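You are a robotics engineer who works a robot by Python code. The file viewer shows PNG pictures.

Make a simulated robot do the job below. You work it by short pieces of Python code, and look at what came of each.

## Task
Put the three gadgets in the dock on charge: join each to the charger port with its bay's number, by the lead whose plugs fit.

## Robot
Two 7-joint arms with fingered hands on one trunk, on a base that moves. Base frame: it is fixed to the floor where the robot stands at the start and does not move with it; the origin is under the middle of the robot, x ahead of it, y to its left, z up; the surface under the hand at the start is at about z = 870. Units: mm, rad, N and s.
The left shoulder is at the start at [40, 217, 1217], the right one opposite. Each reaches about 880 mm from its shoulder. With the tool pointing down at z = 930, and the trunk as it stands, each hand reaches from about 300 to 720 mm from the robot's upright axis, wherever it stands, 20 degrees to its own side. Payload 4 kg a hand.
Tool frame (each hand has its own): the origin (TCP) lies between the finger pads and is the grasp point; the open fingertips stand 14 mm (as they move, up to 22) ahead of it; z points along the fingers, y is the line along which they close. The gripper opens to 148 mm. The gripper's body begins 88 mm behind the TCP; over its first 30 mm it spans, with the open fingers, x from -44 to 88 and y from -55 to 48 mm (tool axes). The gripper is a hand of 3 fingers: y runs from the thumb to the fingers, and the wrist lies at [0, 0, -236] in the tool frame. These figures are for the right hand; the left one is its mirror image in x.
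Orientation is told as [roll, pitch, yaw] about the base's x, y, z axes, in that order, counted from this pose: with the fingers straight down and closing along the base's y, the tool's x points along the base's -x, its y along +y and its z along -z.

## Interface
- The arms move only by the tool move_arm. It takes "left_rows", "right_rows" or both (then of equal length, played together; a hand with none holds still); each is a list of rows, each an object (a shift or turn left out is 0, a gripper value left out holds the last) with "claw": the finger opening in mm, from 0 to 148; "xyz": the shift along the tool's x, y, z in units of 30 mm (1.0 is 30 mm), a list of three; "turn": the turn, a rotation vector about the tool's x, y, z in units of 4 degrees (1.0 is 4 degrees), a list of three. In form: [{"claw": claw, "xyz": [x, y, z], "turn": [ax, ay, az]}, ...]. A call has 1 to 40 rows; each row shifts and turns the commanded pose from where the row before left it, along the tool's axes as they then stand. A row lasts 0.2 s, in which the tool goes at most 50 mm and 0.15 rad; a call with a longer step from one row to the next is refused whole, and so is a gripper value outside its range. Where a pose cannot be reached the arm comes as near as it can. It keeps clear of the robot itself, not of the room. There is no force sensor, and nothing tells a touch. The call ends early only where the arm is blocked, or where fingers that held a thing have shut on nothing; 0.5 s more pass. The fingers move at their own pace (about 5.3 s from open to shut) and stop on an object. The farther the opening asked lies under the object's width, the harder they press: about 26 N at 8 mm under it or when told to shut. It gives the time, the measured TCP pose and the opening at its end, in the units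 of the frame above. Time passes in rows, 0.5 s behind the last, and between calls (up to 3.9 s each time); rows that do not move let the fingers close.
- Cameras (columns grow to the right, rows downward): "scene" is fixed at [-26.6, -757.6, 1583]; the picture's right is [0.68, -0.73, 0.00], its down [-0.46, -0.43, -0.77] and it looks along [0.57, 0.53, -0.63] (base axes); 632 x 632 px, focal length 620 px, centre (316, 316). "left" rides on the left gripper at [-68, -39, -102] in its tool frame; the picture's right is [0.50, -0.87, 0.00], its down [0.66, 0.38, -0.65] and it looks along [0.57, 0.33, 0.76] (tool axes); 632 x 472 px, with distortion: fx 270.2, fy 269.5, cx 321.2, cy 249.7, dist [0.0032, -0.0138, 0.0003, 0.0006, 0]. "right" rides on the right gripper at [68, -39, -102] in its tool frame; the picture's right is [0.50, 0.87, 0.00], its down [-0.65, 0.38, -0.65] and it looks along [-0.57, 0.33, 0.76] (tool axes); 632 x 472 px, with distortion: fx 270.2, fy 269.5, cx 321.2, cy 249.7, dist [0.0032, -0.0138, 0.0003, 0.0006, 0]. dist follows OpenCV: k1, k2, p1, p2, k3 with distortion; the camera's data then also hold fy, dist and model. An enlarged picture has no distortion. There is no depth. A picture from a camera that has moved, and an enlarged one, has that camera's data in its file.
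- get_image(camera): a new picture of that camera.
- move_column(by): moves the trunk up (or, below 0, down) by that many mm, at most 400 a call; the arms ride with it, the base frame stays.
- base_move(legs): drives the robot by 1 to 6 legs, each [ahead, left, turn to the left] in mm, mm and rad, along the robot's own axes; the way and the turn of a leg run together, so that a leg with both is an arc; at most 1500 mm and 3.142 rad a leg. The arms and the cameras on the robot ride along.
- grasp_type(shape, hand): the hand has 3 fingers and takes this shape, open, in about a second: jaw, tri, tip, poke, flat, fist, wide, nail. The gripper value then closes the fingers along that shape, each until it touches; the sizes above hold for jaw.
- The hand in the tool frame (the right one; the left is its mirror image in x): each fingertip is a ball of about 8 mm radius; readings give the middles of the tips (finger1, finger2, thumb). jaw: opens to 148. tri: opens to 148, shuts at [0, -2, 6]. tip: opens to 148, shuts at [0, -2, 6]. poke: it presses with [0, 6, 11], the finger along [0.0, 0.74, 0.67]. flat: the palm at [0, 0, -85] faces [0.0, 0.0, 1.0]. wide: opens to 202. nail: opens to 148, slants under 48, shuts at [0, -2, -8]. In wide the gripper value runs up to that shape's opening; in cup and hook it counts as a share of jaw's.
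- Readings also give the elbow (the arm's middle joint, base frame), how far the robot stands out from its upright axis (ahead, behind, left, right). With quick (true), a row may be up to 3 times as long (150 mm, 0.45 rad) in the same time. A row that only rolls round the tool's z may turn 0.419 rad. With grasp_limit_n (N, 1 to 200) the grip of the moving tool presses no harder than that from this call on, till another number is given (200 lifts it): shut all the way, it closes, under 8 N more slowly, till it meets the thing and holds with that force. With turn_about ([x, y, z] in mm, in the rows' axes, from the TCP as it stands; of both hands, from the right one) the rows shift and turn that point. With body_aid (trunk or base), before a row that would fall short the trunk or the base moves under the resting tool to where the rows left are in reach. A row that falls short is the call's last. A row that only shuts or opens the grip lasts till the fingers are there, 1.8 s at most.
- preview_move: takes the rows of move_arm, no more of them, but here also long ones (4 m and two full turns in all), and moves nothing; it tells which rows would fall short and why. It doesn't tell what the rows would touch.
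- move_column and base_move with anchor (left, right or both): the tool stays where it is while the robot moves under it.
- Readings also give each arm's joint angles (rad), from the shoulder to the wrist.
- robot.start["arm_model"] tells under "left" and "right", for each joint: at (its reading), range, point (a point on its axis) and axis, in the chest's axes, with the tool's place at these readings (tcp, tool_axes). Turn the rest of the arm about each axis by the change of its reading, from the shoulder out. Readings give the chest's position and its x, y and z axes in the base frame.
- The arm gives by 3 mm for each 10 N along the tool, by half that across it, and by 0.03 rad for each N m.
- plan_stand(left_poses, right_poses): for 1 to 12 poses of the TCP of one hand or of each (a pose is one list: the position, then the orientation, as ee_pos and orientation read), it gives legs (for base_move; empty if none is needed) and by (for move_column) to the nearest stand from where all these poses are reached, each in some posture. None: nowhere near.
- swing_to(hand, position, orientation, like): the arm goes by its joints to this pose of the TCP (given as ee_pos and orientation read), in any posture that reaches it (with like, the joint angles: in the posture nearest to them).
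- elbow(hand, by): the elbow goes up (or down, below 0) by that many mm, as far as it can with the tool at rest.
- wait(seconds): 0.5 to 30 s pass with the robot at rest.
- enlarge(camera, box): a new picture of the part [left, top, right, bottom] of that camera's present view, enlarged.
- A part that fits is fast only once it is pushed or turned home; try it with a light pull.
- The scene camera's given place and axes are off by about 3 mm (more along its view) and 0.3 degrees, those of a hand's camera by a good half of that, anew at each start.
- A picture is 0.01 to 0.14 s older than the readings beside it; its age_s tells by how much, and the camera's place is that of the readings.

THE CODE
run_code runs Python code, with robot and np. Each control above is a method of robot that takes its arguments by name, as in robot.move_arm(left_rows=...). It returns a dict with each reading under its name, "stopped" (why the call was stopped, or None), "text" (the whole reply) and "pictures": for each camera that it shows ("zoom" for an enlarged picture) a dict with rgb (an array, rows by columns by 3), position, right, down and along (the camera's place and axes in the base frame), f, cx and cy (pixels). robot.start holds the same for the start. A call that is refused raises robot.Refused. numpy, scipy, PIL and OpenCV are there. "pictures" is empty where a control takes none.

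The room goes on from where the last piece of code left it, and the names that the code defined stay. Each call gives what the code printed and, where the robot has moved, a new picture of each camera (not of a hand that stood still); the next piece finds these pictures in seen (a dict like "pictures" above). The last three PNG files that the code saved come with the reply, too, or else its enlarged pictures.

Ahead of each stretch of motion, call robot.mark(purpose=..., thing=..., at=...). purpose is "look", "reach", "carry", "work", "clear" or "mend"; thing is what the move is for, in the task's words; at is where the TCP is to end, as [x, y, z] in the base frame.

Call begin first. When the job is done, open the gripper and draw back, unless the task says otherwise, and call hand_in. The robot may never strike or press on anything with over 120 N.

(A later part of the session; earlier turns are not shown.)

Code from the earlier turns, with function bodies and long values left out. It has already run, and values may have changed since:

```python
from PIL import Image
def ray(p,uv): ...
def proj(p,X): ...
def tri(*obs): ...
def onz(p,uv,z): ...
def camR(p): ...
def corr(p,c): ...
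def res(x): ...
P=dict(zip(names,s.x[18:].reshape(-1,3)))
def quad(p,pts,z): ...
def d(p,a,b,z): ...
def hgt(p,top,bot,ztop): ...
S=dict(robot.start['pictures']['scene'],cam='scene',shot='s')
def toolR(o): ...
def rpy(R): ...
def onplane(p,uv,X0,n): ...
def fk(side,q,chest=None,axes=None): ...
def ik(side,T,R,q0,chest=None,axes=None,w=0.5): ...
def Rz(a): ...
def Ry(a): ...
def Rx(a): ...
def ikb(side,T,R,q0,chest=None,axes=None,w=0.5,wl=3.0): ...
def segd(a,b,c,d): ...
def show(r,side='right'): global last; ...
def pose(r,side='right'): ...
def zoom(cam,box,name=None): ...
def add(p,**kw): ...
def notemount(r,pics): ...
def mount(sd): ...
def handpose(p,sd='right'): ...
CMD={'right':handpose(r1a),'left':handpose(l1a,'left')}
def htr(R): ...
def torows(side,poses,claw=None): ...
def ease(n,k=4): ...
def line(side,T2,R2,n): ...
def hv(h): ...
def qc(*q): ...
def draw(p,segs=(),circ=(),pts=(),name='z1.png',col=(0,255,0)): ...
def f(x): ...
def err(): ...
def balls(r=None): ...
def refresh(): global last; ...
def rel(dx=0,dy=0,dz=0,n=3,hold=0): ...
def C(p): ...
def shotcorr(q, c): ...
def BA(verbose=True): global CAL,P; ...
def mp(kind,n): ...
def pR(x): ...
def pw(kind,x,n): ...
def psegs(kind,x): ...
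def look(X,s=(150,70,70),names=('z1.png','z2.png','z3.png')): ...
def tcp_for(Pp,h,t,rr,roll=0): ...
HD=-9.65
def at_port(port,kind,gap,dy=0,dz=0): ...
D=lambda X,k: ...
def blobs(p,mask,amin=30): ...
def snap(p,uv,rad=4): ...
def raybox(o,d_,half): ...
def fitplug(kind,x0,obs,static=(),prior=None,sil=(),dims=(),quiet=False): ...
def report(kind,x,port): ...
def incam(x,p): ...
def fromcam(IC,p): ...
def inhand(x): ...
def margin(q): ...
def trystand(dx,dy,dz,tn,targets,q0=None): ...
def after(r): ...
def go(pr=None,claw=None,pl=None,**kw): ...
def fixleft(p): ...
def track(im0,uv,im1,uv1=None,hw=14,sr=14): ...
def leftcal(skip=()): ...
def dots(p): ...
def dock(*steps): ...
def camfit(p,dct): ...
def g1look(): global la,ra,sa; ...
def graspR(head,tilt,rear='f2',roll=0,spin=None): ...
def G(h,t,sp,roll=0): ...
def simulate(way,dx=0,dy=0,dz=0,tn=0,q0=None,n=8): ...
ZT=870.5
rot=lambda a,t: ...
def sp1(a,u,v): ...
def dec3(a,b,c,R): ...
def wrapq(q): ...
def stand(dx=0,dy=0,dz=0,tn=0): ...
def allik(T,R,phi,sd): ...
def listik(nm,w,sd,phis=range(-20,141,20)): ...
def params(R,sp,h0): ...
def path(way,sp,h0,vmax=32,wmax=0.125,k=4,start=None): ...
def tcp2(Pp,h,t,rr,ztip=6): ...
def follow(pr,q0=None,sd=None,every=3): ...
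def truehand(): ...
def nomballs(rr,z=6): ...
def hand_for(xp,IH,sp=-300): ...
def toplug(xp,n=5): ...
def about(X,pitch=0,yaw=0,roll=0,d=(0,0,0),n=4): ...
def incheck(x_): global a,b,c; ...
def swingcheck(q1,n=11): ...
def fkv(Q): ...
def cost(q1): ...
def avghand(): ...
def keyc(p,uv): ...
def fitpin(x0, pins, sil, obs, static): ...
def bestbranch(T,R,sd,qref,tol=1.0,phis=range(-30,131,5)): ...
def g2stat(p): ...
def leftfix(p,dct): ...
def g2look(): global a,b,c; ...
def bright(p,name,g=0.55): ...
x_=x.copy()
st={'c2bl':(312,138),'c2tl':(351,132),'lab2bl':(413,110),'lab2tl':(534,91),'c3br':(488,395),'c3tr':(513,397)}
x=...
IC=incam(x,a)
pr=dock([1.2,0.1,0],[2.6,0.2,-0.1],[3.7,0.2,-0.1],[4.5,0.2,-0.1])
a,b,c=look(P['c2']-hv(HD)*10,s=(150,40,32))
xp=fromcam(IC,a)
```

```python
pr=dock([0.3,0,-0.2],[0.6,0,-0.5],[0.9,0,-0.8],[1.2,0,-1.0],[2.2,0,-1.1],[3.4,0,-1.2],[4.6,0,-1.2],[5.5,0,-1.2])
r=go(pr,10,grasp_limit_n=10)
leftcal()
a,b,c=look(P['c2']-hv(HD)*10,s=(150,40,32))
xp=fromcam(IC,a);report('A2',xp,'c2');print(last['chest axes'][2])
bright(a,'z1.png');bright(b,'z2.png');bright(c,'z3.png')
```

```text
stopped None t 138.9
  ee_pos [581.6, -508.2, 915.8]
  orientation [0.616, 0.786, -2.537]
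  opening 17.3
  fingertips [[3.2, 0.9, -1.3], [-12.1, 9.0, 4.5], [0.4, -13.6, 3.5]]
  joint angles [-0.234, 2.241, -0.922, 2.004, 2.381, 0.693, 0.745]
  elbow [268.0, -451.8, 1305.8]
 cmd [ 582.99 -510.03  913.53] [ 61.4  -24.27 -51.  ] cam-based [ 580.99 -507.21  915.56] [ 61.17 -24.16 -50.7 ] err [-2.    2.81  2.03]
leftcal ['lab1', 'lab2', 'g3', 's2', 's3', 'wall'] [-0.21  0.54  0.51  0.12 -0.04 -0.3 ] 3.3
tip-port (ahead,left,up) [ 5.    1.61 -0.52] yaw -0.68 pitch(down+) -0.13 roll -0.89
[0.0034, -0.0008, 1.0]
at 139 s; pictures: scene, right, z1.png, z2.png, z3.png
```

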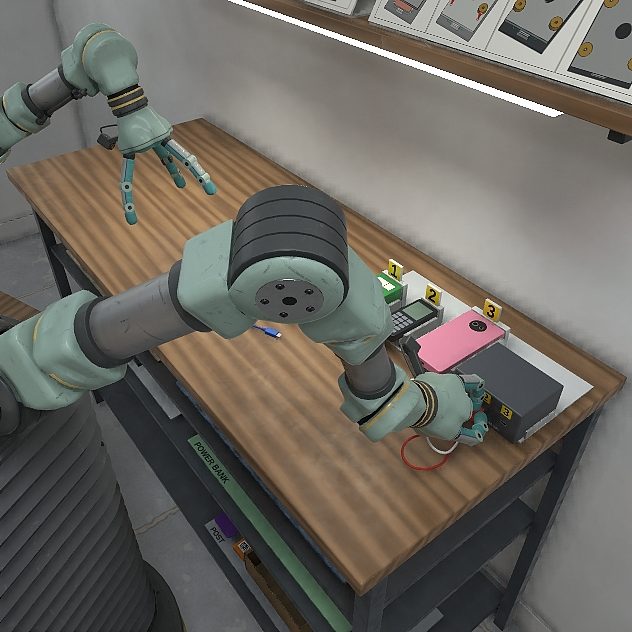

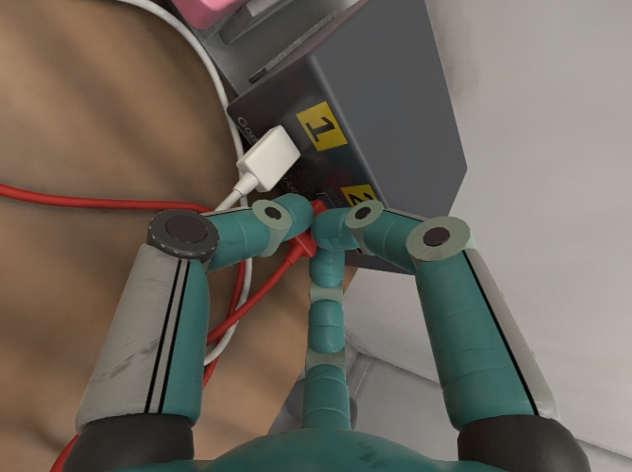

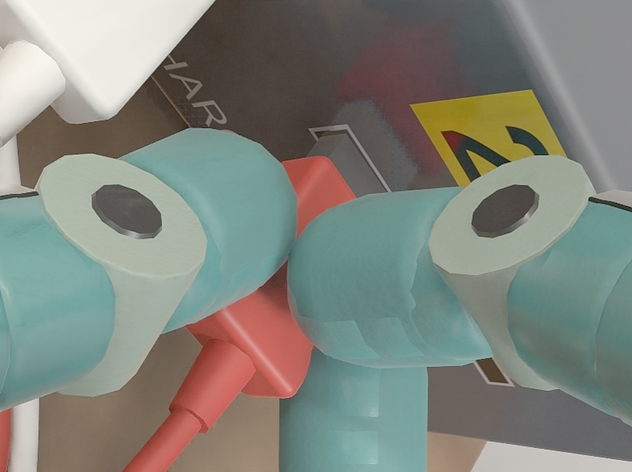

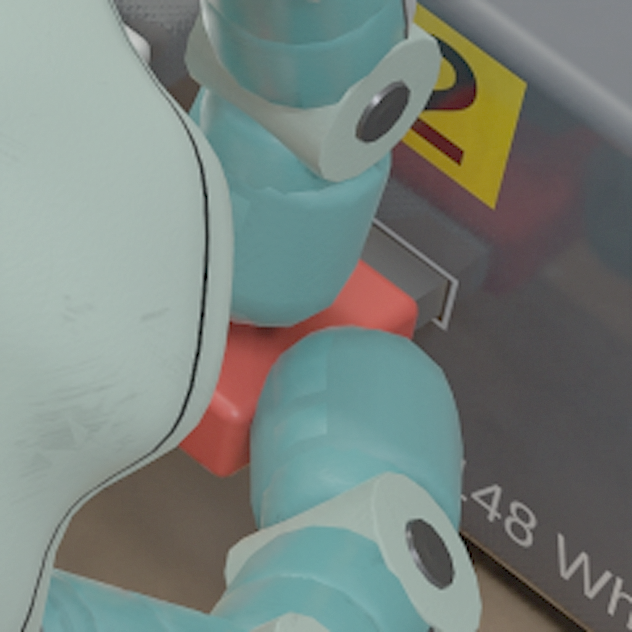

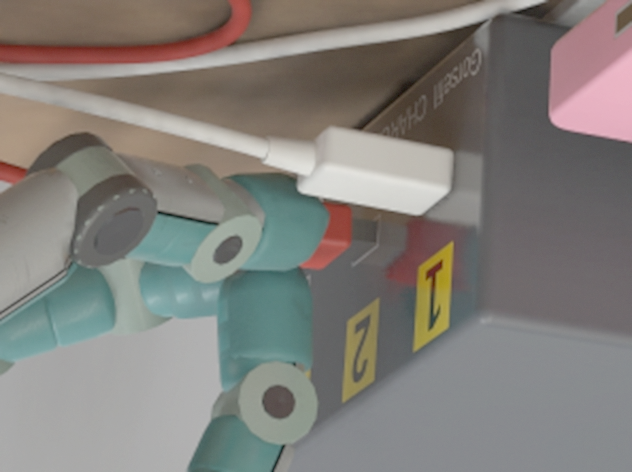

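```python
st={'c2bl':(308,129),'c2tl':(347,124),'lab2bl':(410,105),'lab2tl':(533,90)}
P0={k:v.copy() for k,v in P.items()}
for k in P:
    if k.startswith(('c1','c2','c3','lab')): P[k]=P0[k]+hv(HD)*0.55
camfit(a,st);xp=fromcam(IC,a);report('A2',xp,'c2')
x=fitplug('A2',xp,[(a,{'rel':(191,422)}),],static=[(a,st)],
  sil=[(a,[(338,172),(350,190),(300,158),(275,398),(303,381),(195,337)]),(b,[(385,277),(405,293),(414,332),(200,462),(228,476)]),(c,[(340,203),(313,269),(352,222)])],prior=np.array([2,2,2,4,4,6.]))
report('A2',x,'c2')
for p_,n in ((a,'z1.png'),(b,'z2.png'),(c,'z3.png')): draw(dict(p_,rgb=(255*(p_['rgb']/255.)**0.6).astype(np.uint8)),psegs('A2',x),name=n)
print(truehand()[0]-CMD['right'][0],last['chest axes'][2])
```

```text
camfit 4 3.9 [-0.38 -0.64  0.26]
tip-port (ahead,left,up) [ 4.16  0.88 -0.28] yaw -0.7 pitch(down+) -0.09 roll -0.98
plug [ 596.61 -511.79  902.7    -9.91    2.3    -1.86] sd [0.07 0.11 0.09 0.39 0.36 0.75] cost 24.5 {}
 res [-0.4 -0.4  1.3  0.8  1.5  2.3 -0.8 -1.  -0.2 -0.4  1.   0.8 -0.5  3.5  1.2 -2.9] shot [-0.5 -1.4 -0.1 -0.3  0.5 -0.3]
tip-port (ahead,left,up) [ 3.33 -0.11 -0.07] yaw -0.26 pitch(down+) 2.3 roll -1.86
[-2.29  1.99  1.98] [0.0034, -0.0008, 1.0]
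at 139 s; pictures: z1.png, z2.png, z3.png
```

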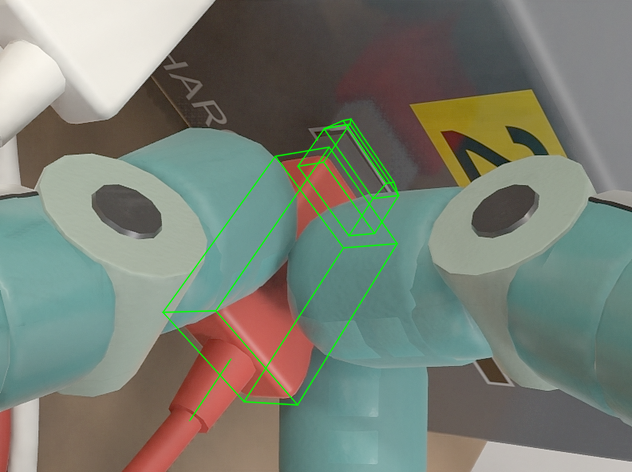

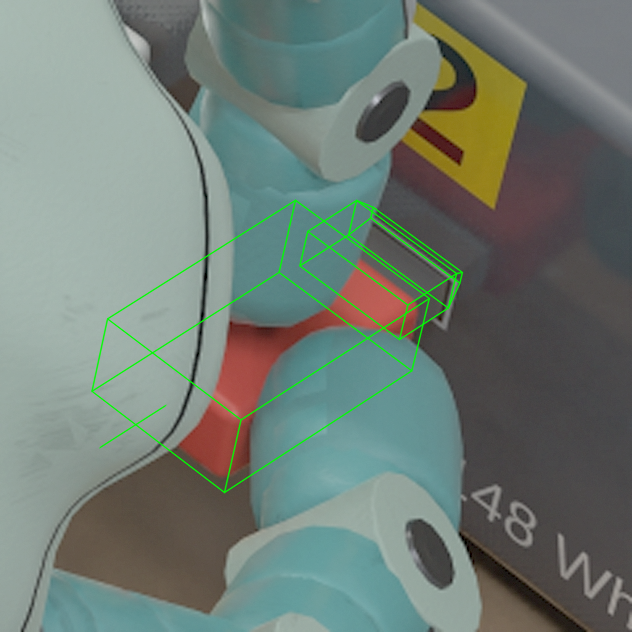

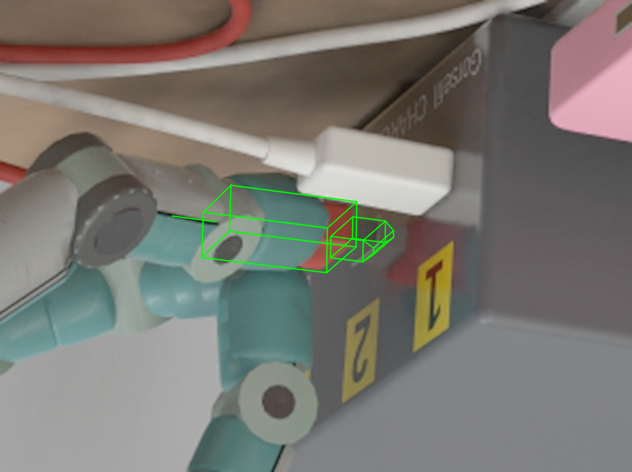

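```python
IC=incam(x,a)
pr=dock([0.5,0,-0.3],[1.5,0,-0.6],[2.8,0,-0.8],[4.1,0,-0.9],[5.4,0,-0.9],[6.4,0,-0.9],[7.0,0,-0.9])
r=go(pr,10,grasp_limit_n=12)
leftcal(skip=('lab1','lab2','lab3','c3'))
a,b,c=look(P['c2']-hv(HD)*10,s=(150,40,32))
xp=fromcam(IC,a);report('A2',xp,'c2');print(last['chest axes'][2])
bright(a,'z1.png');bright(b,'z2.png');bright(c,'z3.png')
```

```text
stopped None t 140.6
  ee_pos [585.8, -509.8, 916.2]
  orientation [0.615, 0.783, -2.538]
  opening 16.4
  fingertips [[1.5, 0.1, -1.0], [-12.1, 9.0, 4.5], [0.0, -14.0, 4.9]]
  joint angles [-0.246, 2.236, -0.902, 1.979, 2.391, 0.672, 0.754]
  elbow [270.5, -451.7, 1305.6]
 cmd [ 589.89 -511.2   912.63] [ 61.4  -24.27 -51.  ] cam-based [ 587.77 -509.53  914.72] [ 61.15 -24.04 -50.74] err [-2.12  1.67  2.09]
leftcal ['g3', 's2', 's3', 'wall'] [-0.07 -0.58 -0.39 -0.07 -0.15  0.2 ] 1.3
tip-port (ahead,left,up) [10.59 -0.39 -0.86] yaw -0.26 pitch(down+) 2.27 roll -1.94
[0.0029, -0.0006, 1.0]
at 141 s; pictures: scene, right, z1.png, z2.png, z3.png
```

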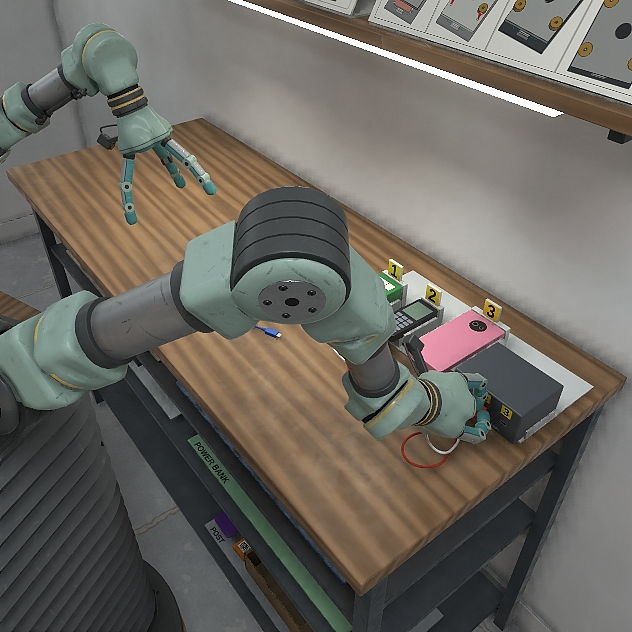

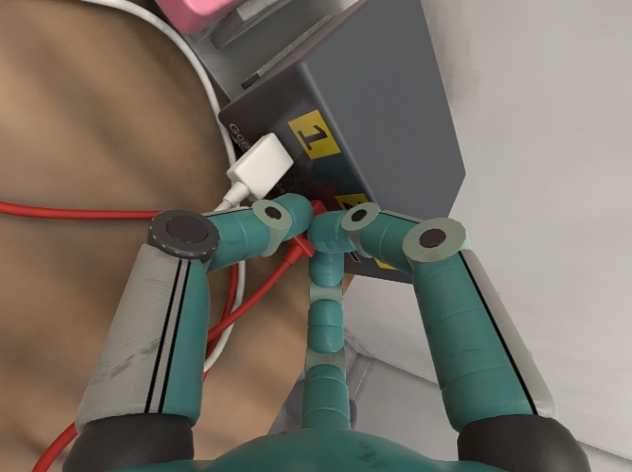

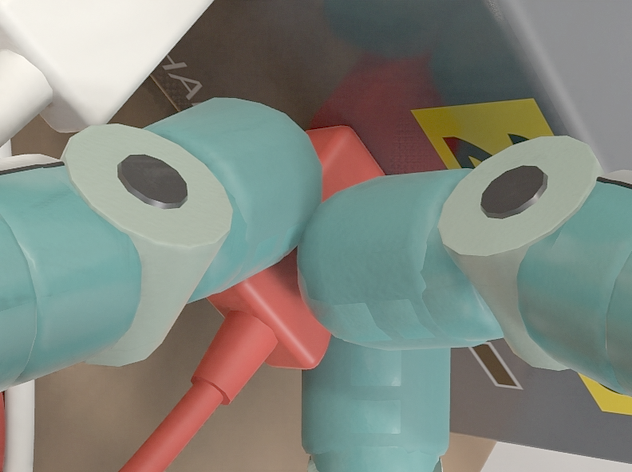

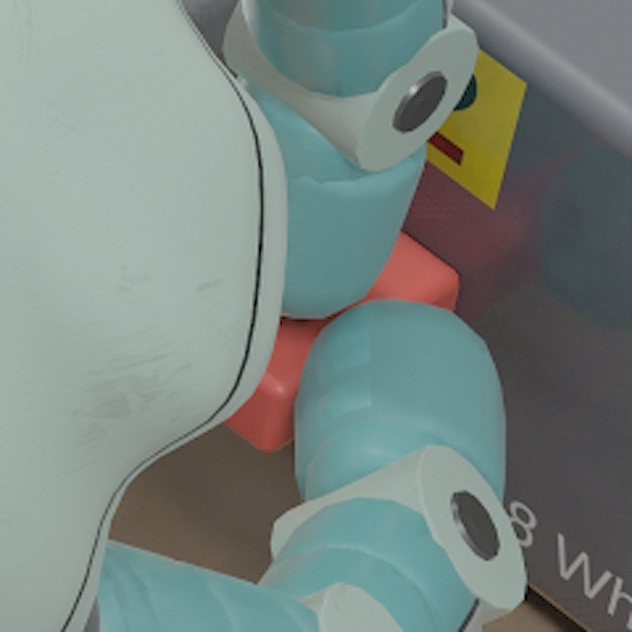

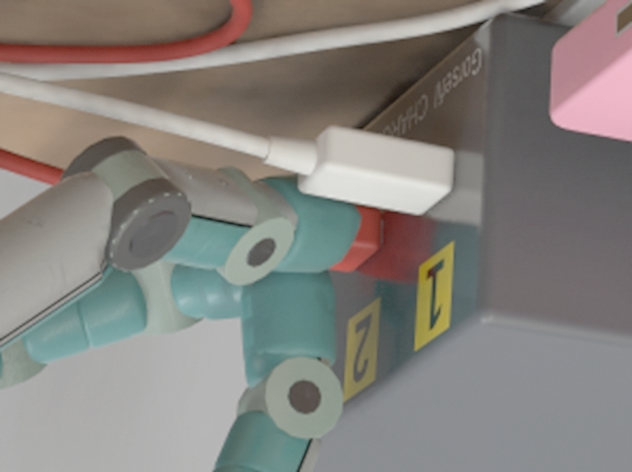

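```python
st={'lab2bl':(411,109),'lab2tl':(534,98),'c3br':(496,387),'c3tr':(523,390)}
camfit(a,st);xp=fromcam(IC,a);report('A2',xp,'c2')
x=fitplug('A2',xp,[(a,{'rel':(212,393)}),],static=[(a,st)],
  sil=[(a,[(362,141),(378,164),(325,127),(298,369),(326,350),(215,306)]),(b,[(420,245),(445,263),(458,300),(245,439),(272,452)]),(c,[(372,209),(345,271),(383,230)])],prior=np.array([2,2,2,4,4,6.]))
report('A2',x,'c2')
print(truehand()[0]-CMD['right'][0],last['chest axes'][2])
```

```text
camfit 4 3.2 [-0.96  0.16  0.47]
tip-port (ahead,left,up) [ 9.6  -0.37 -0.41] yaw -0.28 pitch(down+) 2.3 roll -1.81
plug [ 602.62 -512.71  902.47   -9.3     1.26   -0.53] sd [0.07 0.12 0.09 0.41 0.38 0.76] cost 10.1 {}
 res [-0.6  0.1  0.4  0.8  0.8  1.8 -0.4 -0.6 -0.2 -0.1  0.3  0.7 -0.4  2.   0.6 -0.9] shot [-1.1 -0.4 -0.   0.2  0.5 -0.5]
tip-port (ahead,left,up) [ 9.4   0.09 -0.14] yaw 0.35 pitch(down+) 1.26 roll -0.53
[-2.81  1.44  2.08] [0.0029, -0.0006, 1.0]
at 141 s; pictures: none, as the robot has not moved
```

```python
xc2=x.copy()
pr=dock([-1.2,0,0.2],[-3.0,0,0.5],[-4.6,0,0.8],[-5.6,0,0.9],[-6.1,0,0.9])
robot.mark(purpose='work',thing='light pull on the red plug in charger port 2',at=pr[-1][0].round(1).tolist())
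r=go(pr,10,grasp_limit_n=8)
leftcal(skip=('lab1','lab2','lab3','c3'))
a,b,c=look(P['c2']-hv(HD)*10,s=(150,40,32))
print(last['chest axes'][2])
bright(a,'z1.png');bright(b,'z2.png');bright(c,'z3.png')
```

```text
stopped None t 142.8
  ee_pos [583.4, -509.8, 914.7]
  orientation [0.62, 0.79, -2.533]
  opening 17.8
  fingertips [[10.4, 5.5, 2.5], [-12.7, 8.0, 5.6], [-0.5, -16.2, 5.0]]
  joint angles [-0.232, 2.238, -0.922, 1.997, 2.379, 0.693, 0.745]
  elbow [266.8, -452.5, 1305.6]
 cmd [ 583.88 -510.18  913.53] [ 61.4  -24.27 -51.  ] cam-based [ 584.3  -507.92  916.18] [ 61.21 -24.21 -51.07] err [0.42 2.25 2.65]
leftcal ['g3', 's2', 's3', 'wall'] [ 0.76 -0.02 -0.29  0.03  0.23  0.11] 0.6
[0.0049, -0.001, 1.0]
at 143 s; pictures: scene, z1.png, z2.png, z3.png
```

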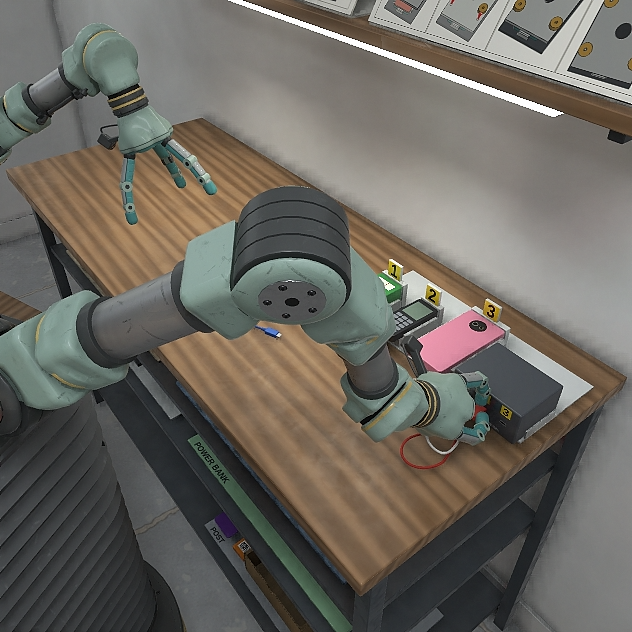

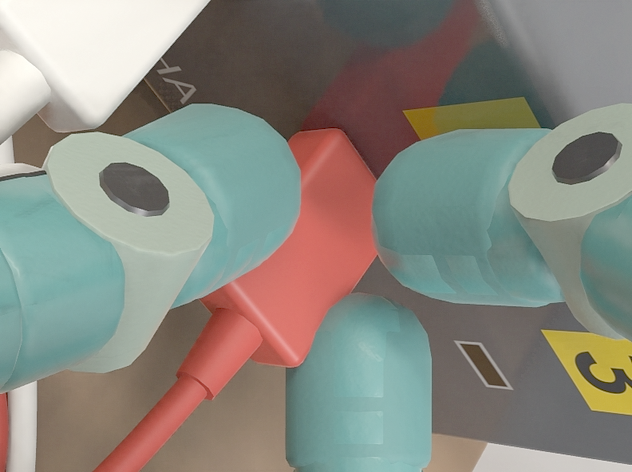

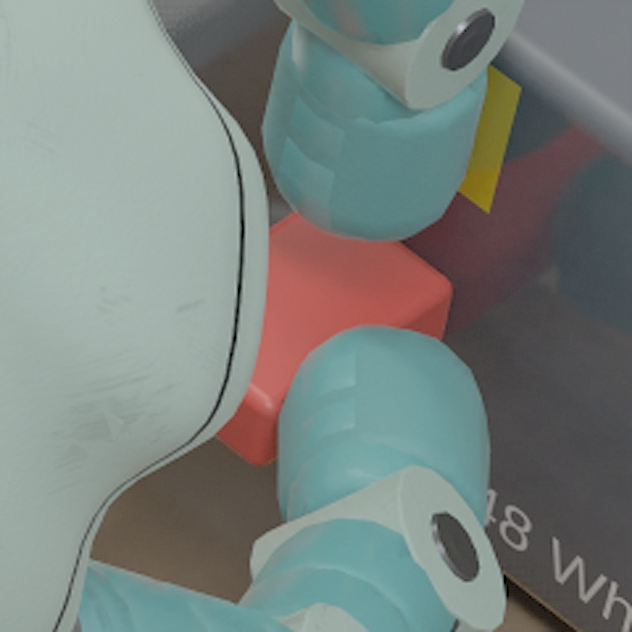

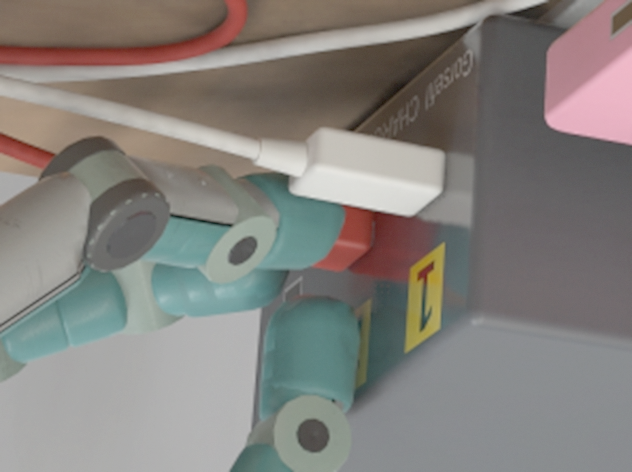

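```python
for k in P0: P[k]=P0[k].copy()
am=robot.start['arm_model']['right']
print(am)
for uv in [(7,170),(180,375),(360,590),(625,377),(202,118)]: print(uv,onz(C(S),uv,ZT))
```

```text
{'at': [-0.28362, 2.2719, 0.58311, 1.84307, -1.48737, 1.90189, 1.54078], 'range': [[-1.15192, 2.96706], [-0.40143, 2.56563], [-2.56563, 2.56563], [0.03491, 2.51327], [-2.86234, 2.86234], [-2.86234, 2.86234], [-3.00197, 3.00197]], 'point': [[35.2, -144.5, 1.2], [35.2, -214.6, 1.3], [54.7, -298.2, 69.4], [127.8, -482.7, 233.4], [214.7, -453.2, 252.8], [372.8, -349.8, 252.8], [373.3, -349.9, 197.8]], 'axis': [[0.0, -1.0, 0.0016], [-0.9612, 0.0004, 0.276], [0.178, -0.7631, 0.6213], [-0.3532, 0.5397, 0.7642], [0.8367, 0.5476, 0.0], [0.0319, 0.8646, -0.5015], [0.0088, -0.0018, -1.0]], 'slides': [False, False, False, False, False, False, False], 'tcp': [374.9, -350.2, 17.1], 'tool_axes': [[-1.0, 0.0018, -0.0088], [0.0018, 1.0, -0.0018], [0.0088, -0.0018, -1.0]]}
(7, 170) [516.04 832.9  870.5 ]
(180, 375) [355.94 -98.86 870.5 ]
(360, 590) [ 277.47 -547.49  870.5 ]
(625, 377) [ 847.92 -636.64  870.5 ]
(202, 118) [1080.9   738.07  870.5 ]
at 143 s; pictures: none, as the robot has not moved
```

```python
st=robot.start
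xb1=np.array([574.7,-139.4,875.0,-77,0,0]);xb2=np.array([531.7,-148.8,875.0,-77,0,0])
print({k:v for k,v in P.items() if k.startswith('b')})
def pickpose(xb,t=-55,back=16): return np.r_[tcp2(pw('C',xb,[-back,0,3.3]),xb[3],t,16.5),xb[3],t,-300]
def portpose(pt,t=-55,gap=0): return pickpose(at_port(pt,'C',gap-6.5),t)
for nm,w in (('b1',pickpose(xb1)),('b2',pickpose(xb2)),('g3',portpose('g3')),('c3',portpose('c3'))):
    print(w);listik(nm,w,stand(),range(-20,141,20))
```

```text
{'b1_rel': array([ 567.25, -106.66,  875.63]), 'b2_rel': array([ 524.4 , -115.87,  875.65]), 'b1_b1': array([ 578.95, -138.38,  876.28]), 'b1_b2': array([ 570.44, -140.48,  876.62]), 'b2_b1': array([ 535.78, -147.83,  876.42]), 'b2_b2': array([ 527.63, -149.72,  876.63])}
[ 570.93 -123.07  888.9   -77.    -55.   -300.  ]
b1
   40 [ 1.92  0.22 -2.48  1.56  2.39 -2.1  -1.71] [ 451. -132. 1207.] 0.08
   40 [ 1.92  0.22 -2.48  1.56 -2.19  2.1  -0.  ] [ 451. -132. 1207.] 0.08
   60 [ 1.75  0.37 -2.16  1.56  2.51 -2.59 -1.37] [ 467. -174. 1154.] 0.27
   60 [ 1.75  0.37 -2.16  1.56 -2.75  2.59 -0.35] [ 467. -174. 1154.] 0.12
[ 527.93 -132.47  888.9   -77.    -55.   -300.  ]
b2
   40 [ 1.96  0.24 -2.49  1.75  2.41 -2.08 -1.57] [ 448. -139. 1221.] 0.08
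   40 [ 1.96  0.24 -2.49  1.75 -2.14  2.08  0.16] [ 448. -139. 1221.] 0.08
   60 [ 1.78  0.4  -2.17  1.75  2.6  -2.62 -1.19] [ 466. -186. 1163.] 0.25
   60 [ 1.78  0.4  -2.17  1.75 -2.69  2.62 -0.2 ] [ 466. -186. 1163.] 0.17
[ 605.85 -385.55  914.2    -9.65  -55.   -300.  ]
g3
   -20 [ 2.28  0.38  2.39  2.19 -0.15 -1.18 -1.35] [ 406. -247. 1308.] 0.18
   -20 [2.28 0.38 2.39 2.19 2.35 1.18 1.14] [ 406. -247. 1308.] 0.18
   0 [ 2.48  0.59  2.52  2.19 -0.06 -1.02 -1.78] [ 367. -328. 1323.] 0.04
   0 [2.48 0.59 2.52 2.19 2.54 1.02 0.81] [ 367. -328. 1323.] 0.04
   0 [-0.67  2.55 -0.62  2.19 -0.06 -1.02 -1.78] [ 367. -328. 1323.] 0.01
   0 [-0.67  2.55 -0.62  2.19  2.54  1.02  0.81] [ 367. -328. 1323.] 0.01
   20 [-0.48  2.32 -0.52  2.19  0.13 -0.93 -2.26] [ 324. -406. 1308.] 0.24
   20 [-0.48  2.32 -0.52  2.19  2.78  0.93  0.39] [ 324. -406. 1308.] 0.08
   40 [-0.26  2.09 -0.47  2.19  0.37 -0.93 -2.73] [ 281. -472. 1263.] 0.32
   60 [ 0.07  1.85 -0.55  2.19  0.61 -1.03  3.14] [ 244. -519. 1195.] 0.32
   80 [ 1.33  1.69 -1.57  2.19  0.8  -1.19  2.81] [ 217. -540. 1111.] 0.32
   100 [-0.55  1.29  0.55  2.19  0.94 -1.4   2.55] [ 204. -534. 1021.] 0.32
   120 [-0.22  1.05  0.47  2.19  1.02 -1.62  2.33] [ 206. -500.  937.] 0.32
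   140 [-0.    0.82  0.52  2.19  1.08 -1.84  2.13] [ 222. -443.  868.] 0.32
[ 578.69 -547.32  916.31   -9.65  -55.   -300.  ]
c3
   -20 [ 2.4   0.71  2.1   1.88 -0.6  -1.13 -1.2 ] [ 368. -370. 1289.] 0.47
   -20 [2.4  0.71 2.1  1.88 1.92 1.13 1.32] [ 368. -370. 1289.] 0.47
   -20 [-0.74  2.43 -1.04  1.88 -0.6  -1.13 -1.2 ] [ 368. -370. 1289.] 0.13
   -20 [-0.74  2.43 -1.04  1.88  1.92  1.13  1.32] [ 368. -370. 1289.] 0.13
   0 [ 2.69  0.84  2.14  1.88 -0.68 -0.84 -1.55] [ 309. -424. 1304.] 0.28
   0 [2.69 0.84 2.14 1.88 2.02 0.84 1.15] [ 309. -424. 1304.] 0.28
   0 [-0.45  2.3  -1.    1.88 -0.68 -0.84 -1.55] [ 309. -424. 1304.] 0.26
   0 [-0.45  2.3  -1.    1.88  2.02  0.84  1.15] [ 309. -424. 1304.] 0.26
   20 [-0.12  2.17 -1.01  1.88 -0.6  -0.57 -2.  ] [ 248. -476. 1290.] 0.39
   20 [-0.12  2.17 -1.01  1.88  2.25  0.57  0.85] [ 248. -476. 1290.] 0.39
   40 [ 0.3   2.05 -1.12  1.88 -0.17 -0.38 -2.74] [ 191. -518. 1250.] 0.51
   40 [ 0.3   2.05 -1.12  1.88  2.78  0.38  0.21] [ 191. -518. 1250.] 0.08
   60 [ 0.85  1.97 -1.37  1.88  0.58 -0.42  2.61] [ 147. -547. 1188.] 0.6
   60 [ 0.85  1.97 -1.37  1.88 -2.78  0.42 -0.74] [ 147. -547. 1188.] 0.08
   80 [ 1.49  1.96 -1.71  1.88  0.99 -0.65  2.11] [ 119. -558. 1112.] 0.6
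   80 [ 1.49  1.96 -1.71  1.88 -2.49  0.65 -1.36] [ 119. -558. 1112.] 0.37
   100 [-1.08  1.11  1.15  1.88  1.16 -0.93  1.87] [ 112. -551. 1032.] 0.07
   100 [-1.08  1.11  1.15  1.88 -2.48  0.93 -1.76] [ 112. -551. 1032.] 0.07
   100 [ 2.06  2.03 -1.99  1.88  1.16 -0.93  1.87] [ 112. -551. 1032.] 0.53
   100 [ 2.06  2.03 -1.99  1.88 -2.48  0.93 -1.76] [ 112. -551. 1032.] 0.39
   120 [-0.64  0.99  1.02  1.88  1.24 -1.23  1.72] [ 126. -525.  956.] 0.51
   120 [-0.64  0.99  1.02  1.88 -2.58  1.23 -2.1 ] [ 126. -525.  956.] 0.28
   120 [ 2.5   2.15 -2.12  1.88  1.24 -1.23  1.72] [ 126. -525.  956.] 0.42
   120 [ 2.5   2.15 -2.12  1.88 -2.58  1.23 -2.1 ] [ 126. -525.  956.] 0.28
   140 [-0.3   0.86  1.    1.88  1.27 -1.53  1.61] [ 160. -484.  894.] 0.64
   140 [-0.3   0.86  1.    1.88 -2.76  1.53 -2.42] [ 160. -484.  894.] 0.1
   140 [ 2.85  2.28 -2.15  1.88  1.27 -1.53  1.61] [ 160. -484.  894.] 0.12
   140 [ 2.85  2.28 -2.15  1.88 -2.76  1.53 -2.42] [ 160. -484.  894.] 0.1
at 143 s; pictures: none, as the robot has not moved
```

```python
import time
TG={'b1':pickpose(xb1),'b2':pickpose(xb2),'g3':portpose('g3'),'c3':portpose('c3')}
def bestq(w,sd,sg,phis=range(-30,91,10)):
    o=[]
    for ph in phis:
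        for q,El in allik(w[:3],G(*w[3:6]),np.radians(ph),sd):
            if q[1]>1.6 and q[0]<1.3 and np.sign(q[5])==sg and (sg<0 or q[4]>-0.5): o.append((margin(q).min(),ph,q))
    return max(o,key=lambda t:t[0]) if o else (-9,0,np.zeros(7))
t_=time.time();res=[]
for df in (-60,0,50):
  for dl in (0,100,200,300):
    for dz in (0,110):
      for tn in (-0.6,-0.3,0,0.3,0.6):
        d_=hv(HD)*df+hv(HD+90)*dl;sd=stand(d_[0],d_[1],dz,tn)
        for sg in (1,-1):
            m=[]
            for k in ('b1','c3','b2','g3'):
                m.append(bestq(TG[k],sd,sg)[0])
                if m[-1]<-0.15: break
            res.append((min(m),df,dl,dz,tn,sg,np.round(m,2)))
print(time.time()-t_)
res.sort(key=lambda t:-t[0])
for sg in (1,-1):
    for r_ in [r_ for r_ in res if r_[5]==sg][:12]: print(r_)
```

```text
5.244108438491821
(np.float64(-0.15134899752520647), 0, 200, 0, 0.6, 1, array([-0.15]))
(np.float64(-0.15735648178951633), 50, 200, 0, 0.6, 1, array([-0.16]))
(np.float64(-0.16062971222775735), -60, 200, 0, 0.3, 1, array([-0.16]))
(np.float64(-0.16475286156230906), 50, 300, 110, 0.6, 1, array([-0.16]))
(np.float64(-0.196771081177467), -60, 300, 0, 0.3, 1, array([-0.2]))
(np.float64(-0.19752880038155163), -60, 100, 0, 0.3, 1, array([-0.2]))
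(np.float64(-0.1981809221279769), 50, 300, 110, 0.3, 1, array([-0.2]))
(np.float64(-0.23518249871559016), 0, 200, 0, 0.3, 1, array([-0.24]))
(np.float64(-0.24085848066357252), 0, 200, 0, 0, 1, array([-0.24]))
(np.float64(-0.24507340123525667), 50, 300, 0, 0, 1, array([-0.08,  0.43, -0.25]))
(np.float64(-0.25002447891152846), 0, 300, 0, 0.6, 1, array([-0.25]))
(np.float64(-0.2629258587275518), -60, 300, 0, 0, 1, array([-0.26]))
(np.float64(0.32048704476706114), -60, 200, 0, 0.3, -1, array([0.42, 0.32, 0.35, 0.46]))
(np.float64(0.28643203846760157), -60, 0, 0, 0.6, -1, array([0.34, 0.29, 0.39, 0.36]))
(np.float64(0.20838623534340206), 0, 100, 0, 0.3, -1, array([0.21, 0.54, 0.22, 0.31]))
(np.float64(0.20726484027835346), 0, 0, 0, 0.6, -1, array([0.34, 0.21, 0.26, 0.28]))
(np.float64(0.1817110198241878), -60, 100, 0, 0.3, -1, array([0.18, 0.59, 0.24, 0.4 ]))
(np.float64(0.18080344658590342), -60, 100, 0, 0.6, -1, array([0.45, 0.18, 0.29, 0.48]))
(np.float64(0.1389153223598938), 0, 200, 0, 0.3, -1, array([0.3 , 0.39, 0.14, 0.44]))
(np.float64(0.11809323707361363), 50, 0, 0, 0.6, -1, array([0.27, 0.13, 0.12, 0.15]))
(np.float64(0.10941630657094903), 50, 100, 0, 0.3, -1, array([0.17, 0.52, 0.11, 0.3 ]))
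(np.float64(0.0988968487210875), 50, 300, 0, 0, -1, array([0.25, 0.43, 0.1 , 0.48]))
(np.float64(0.08772828551106393), 0, 200, 0, 0, -1, array([0.09, 0.64, 0.12, 0.59]))
(np.float64(0.08336198019371155), 0, 100, 0, 0.6, -1, array([0.24, 0.1 , 0.08, 0.39]))
at 143 s; pictures: none, as the robot has not moved
```

```python
t_=time.time();res=[]
for df in (-120,-60,0,50):
  for dl in (0,100,200,300,400):
    for dz in (-120,-60,0):
      for tn in (-0.15,0,0.15,0.3,0.45,0.6):
        d_=hv(HD)*df+hv(HD+90)*dl;sd=stand(d_[0],d_[1],dz,tn)
        for sg in (1,-1):
            m=[];ph=[]
            for k in ('b1','c3','b2','g3'):
                o=bestq(TG[k],sd,sg);m.append(o[0]);ph.append(o[1])
                if m[-1]<-0.05: break
            res.append((round(float(min(m)),2),df,dl,dz,tn,sg,np.round(m,2),ph))
print(time.time()-t_)
res.sort(key=lambda t:-t[0])
for sg in (1,-1):
    for r_ in [r_ for r_ in res if r_[5]==sg][:16]: print(r_)
```

```text
16.98672080039978
(-0.05, -120, 200, -60, 0.3, 1, array([-0.05]), [80])
(-0.06, -120, 200, -120, 0.6, 1, array([-0.06]), [80])
(-0.06, -60, 300, -120, 0, 1, array([-0.06]), [80])
(-0.07, -120, 300, -120, 0.3, 1, array([-0.07]), [90])
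(-0.07, -60, 100, 0, 0.6, 1, array([-0.07]), [70])
(-0.07, -60, 300, -120, 0.15, 1, array([-0.07]), [80])
(-0.07, 50, 300, -60, 0, 1, array([-0.07]), [70])
(-0.08, 0, 300, 0, 0.15, 1, array([-0.08]), [70])
(-0.08, 50, 300, -60, 0.15, 1, array([-0.08]), [70])
(-0.08, 50, 300, -60, 0.6, 1, array([-0.08]), [70])
(-0.08, 50, 300, 0, 0, 1, array([-0.08]), [70])
(-0.08, 50, 400, -120, 0.15, 1, array([-0.08]), [80])
(-0.08, 50, 400, 0, 0, 1, array([-0.08]), [70])
(-0.09, 0, 400, -60, -0.15, 1, array([-0.09]), [80])
(-0.09, 50, 300, 0, 0.15, 1, array([-0.09]), [70])
(-0.09, 50, 300, 0, 0.3, 1, array([-0.09]), [70])
(0.36, -60, 100, 0, 0.45, -1, array([0.39, 0.36, 0.37, 0.4 ]), [40, 20, 40, -30])
(0.35, -60, 200, -60, 0.15, -1, array([0.35, 0.66, 0.38, 0.48]), [50, -30, 50, 70])
(0.34, -60, 200, -120, 0.15, -1, array([0.39, 0.59, 0.34, 0.46]), [60, -30, 60, 80])
(0.32, -120, 100, -60, 0.45, -1, array([0.48, 0.47, 0.49, 0.32]), [50, 10, 50, -30])
(0.32, -120, 100, 0, 0.45, -1, array([0.32, 0.44, 0.43, 0.44]), [40, 30, 40, -10])
(0.32, -60, 200, -60, 0.3, -1, array([0.48, 0.46, 0.32, 0.35]), [50, 20, 40, -30])
(0.32, -60, 200, 0, 0.3, -1, array([0.42, 0.32, 0.35, 0.46]), [40, 30, 40, -20])
(0.31, -60, 100, -60, 0.3, -1, array([0.31, 0.48, 0.34, 0.33]), [50, -30, 50, 70])
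(0.3, -120, 100, -120, 0.3, -1, array([0.3 , 0.48, 0.31, 0.46]), [60, 80, 50, 80])
(0.3, -120, 100, -120, 0.6, -1, array([0.46, 0.3 , 0.43, 0.3 ]), [50, 20, 50, -30])
(0.3, -120, 100, -60, 0.6, -1, array([0.56, 0.3 , 0.48, 0.41]), [50, 30, 50, -30])
(0.29, -120, 0, 0, 0.6, -1, array([0.29, 0.37, 0.38, 0.38]), [30, 10, 40, -30])
(0.29, -60, 0, 0, 0.6, -1, array([0.34, 0.29, 0.39, 0.36]), [40, 0, 40, -30])
(0.28, -120, 0, -120, 0.45, -1, array([0.28, 0.34, 0.3 , 0.34]), [50, -30, 50, 80])
(0.28, -60, 100, -120, 0.3, -1, array([0.28, 0.38, 0.3 , 0.3 ]), [50, -30, 50, 80])
(0.27, -60, 100, -60, 0.45, -1, array([0.46, 0.37, 0.33, 0.27]), [50, 0, 40, -30])
at 143 s; pictures: none, as the robot has not moved
```

```python
p=zoom('scene',[0,150,240,390],'z1.png')
for z_ in (0,300,450,600,750,870): print(z_,[onz(C(S),uv,z_).round() for uv in [(0,288),(48,314)]])
Image.fromarray(robot.start['pictures']['scene']['rgb']).save('z2.png')
Image.fromarray(robot.start['pictures']['left']['rgb']).save('z3.png')
print(robot.start['text'][:1500])
```

```text
0 [array([ 621., 1695.,    0.]), array([ 672., 1379.,    0.])]
300 [array([ 499., 1232.,  300.]), array([540., 975., 300.])]
450 [array([ 438., 1000.,  450.]), array([474., 774., 450.])]
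600 [array([377., 768., 600.]), array([408., 572., 600.])]
750 [array([315., 537., 750.]), array([342., 370., 750.])]
870 [array([267., 351., 870.]), array([289., 208., 870.])]
clock: 0.0
left_ee_pos: [452.6, -18.2, 1164.2]
left_orientation: [0.001, 0.001, 0.001]
left_opening: 147.6
left_shape: jaw
left_fingertips: [[-71.1, 40.9, 6.8], [71.7, 40.5, 6.1], [-0.1, -81.9, 5.8]]
left_joint angles: [1.927, 0.175, -1.47, 1.559, -1.965, 2.147, -0.885]
left_elbow: [380.6, 248.9, 1347.7]
right_ee_pos: [383.9, -354.6, 1229.1]
right_orientation: [0.001, 0.0, -0.001]
right_opening: 147.7
right_shape: jaw
right_fingertips: [[71.4, 40.8, 5.8], [-71.5, 40.5, 6.5], [0.9, -82.3, 5.3]]
right_joint angles: [-0.283, 2.272, 0.583, 1.843, -1.487, 1.902, 1.541]
right_elbow: [135.0, -485.0, 1447.6]
trunk travel left (down, up): [-387.0, 118.0]
robot x, y, heading: [-0.7, -4.0, -0.002]
stands out: [547.0, 276.0, 309.0, 569.0]
chest position: [4.9, -2.0, 1215.8]
chest axes: [[1.0, 0.0, -0.004], [0.0, 1.0, 0.0016], [0.004, -0.0016, 1.0]]
at 143 s; pictures: z1.png, z2.png, z3.png
```

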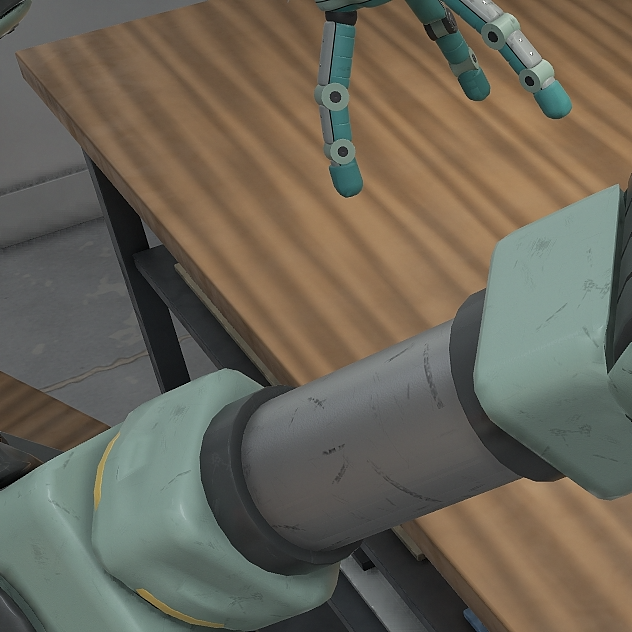

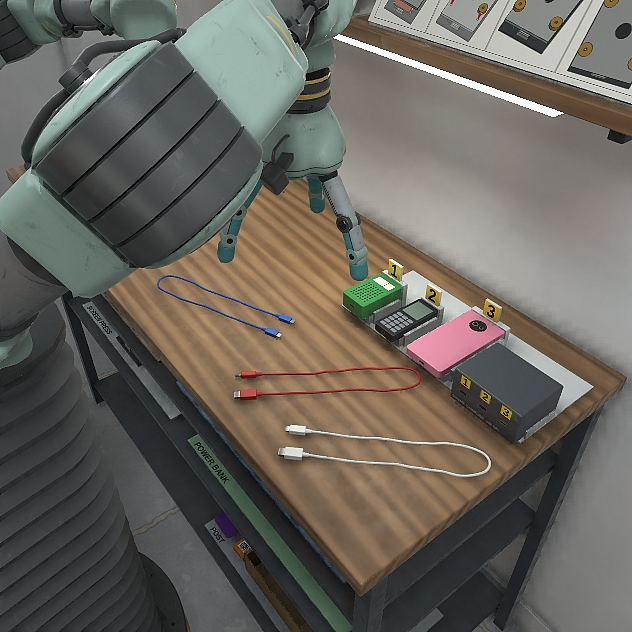

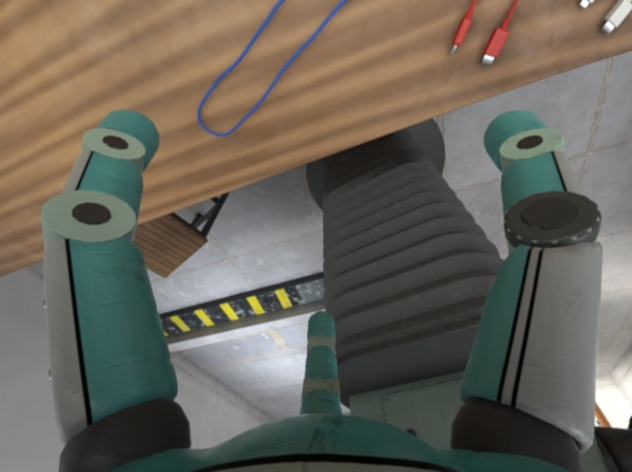

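```python
pl0=dict(robot.start['pictures']['left'],cam='left',shot='l0')
print({k:v for k,v in pl0.items() if k!='rgb'})
for z_ in (0,300,450,550,650,750): print(z_,[onz(pl0,uv,z_).round() for uv in [(166,277),(207,239),(172,214),(146,264),(228,195)]])
print('base',[onz(pl0,uv,200).round() for uv in [(306,175),(444,150)]])
pl1=robot.get_image(camera='left')['pictures']['left']
Image.fromarray(pl1['rgb']).save('z1.png')
Image.fromarray(pl0['rgb'][150:330,110:350]).resize((960,720),Image.LANCZOS).save('z2.png')
```

```text
{'position': array([ 518.5,  -57.3, 1265.7]), 'right': array([-0.5 , -0.87, -0.  ]), 'down': array([-0.66,  0.38,  0.65]), 'along': array([-0.57,  0.33, -0.76]), 'f': 270.2, 'cx': 321.2, 'cy': 249.7, 'fy': 269.5, 'dist': array([ 0.  , -0.01,  0.  ,  0.  ,  0.  ]), 'model': 'radial', 'age_s': 0.046, 'cam': 'left', 'shot': 'l0'}
0 [array([-117., 1526.,    0.]), array([ -15., 1039.,    0.]), array([ 212., 1077.,    0.]), array([  32., 1538.,    0.]), array([146., 724.,   0.])]
300 [array([  34., 1151.,  300.]), array([111., 779., 300.]), array([285., 808., 300.]), array([ 147., 1160.,  300.]), array([235., 539., 300.])]
450 [array([109., 963., 450.]), array([175., 649., 450.]), array([321., 674., 450.]), array([205., 971., 450.]), array([279., 446., 450.])]
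550 [array([159., 838., 550.]), array([217., 563., 550.]), array([345., 584., 550.]), array([243., 845., 550.]), array([308., 384., 550.])]
650 [array([209., 713., 650.]), array([259., 476., 650.]), array([370., 494., 650.]), array([282., 719., 650.]), array([337., 323., 650.])]
750 [array([260., 588., 750.]), array([301., 390., 750.]), array([394., 405., 750.]), array([320., 593., 750.]), array([367., 261., 750.])]
base [array([113., 250., 200.]), array([ -69., -278.,  200.])]
at 143 s; pictures: z1.png, z2.png
```

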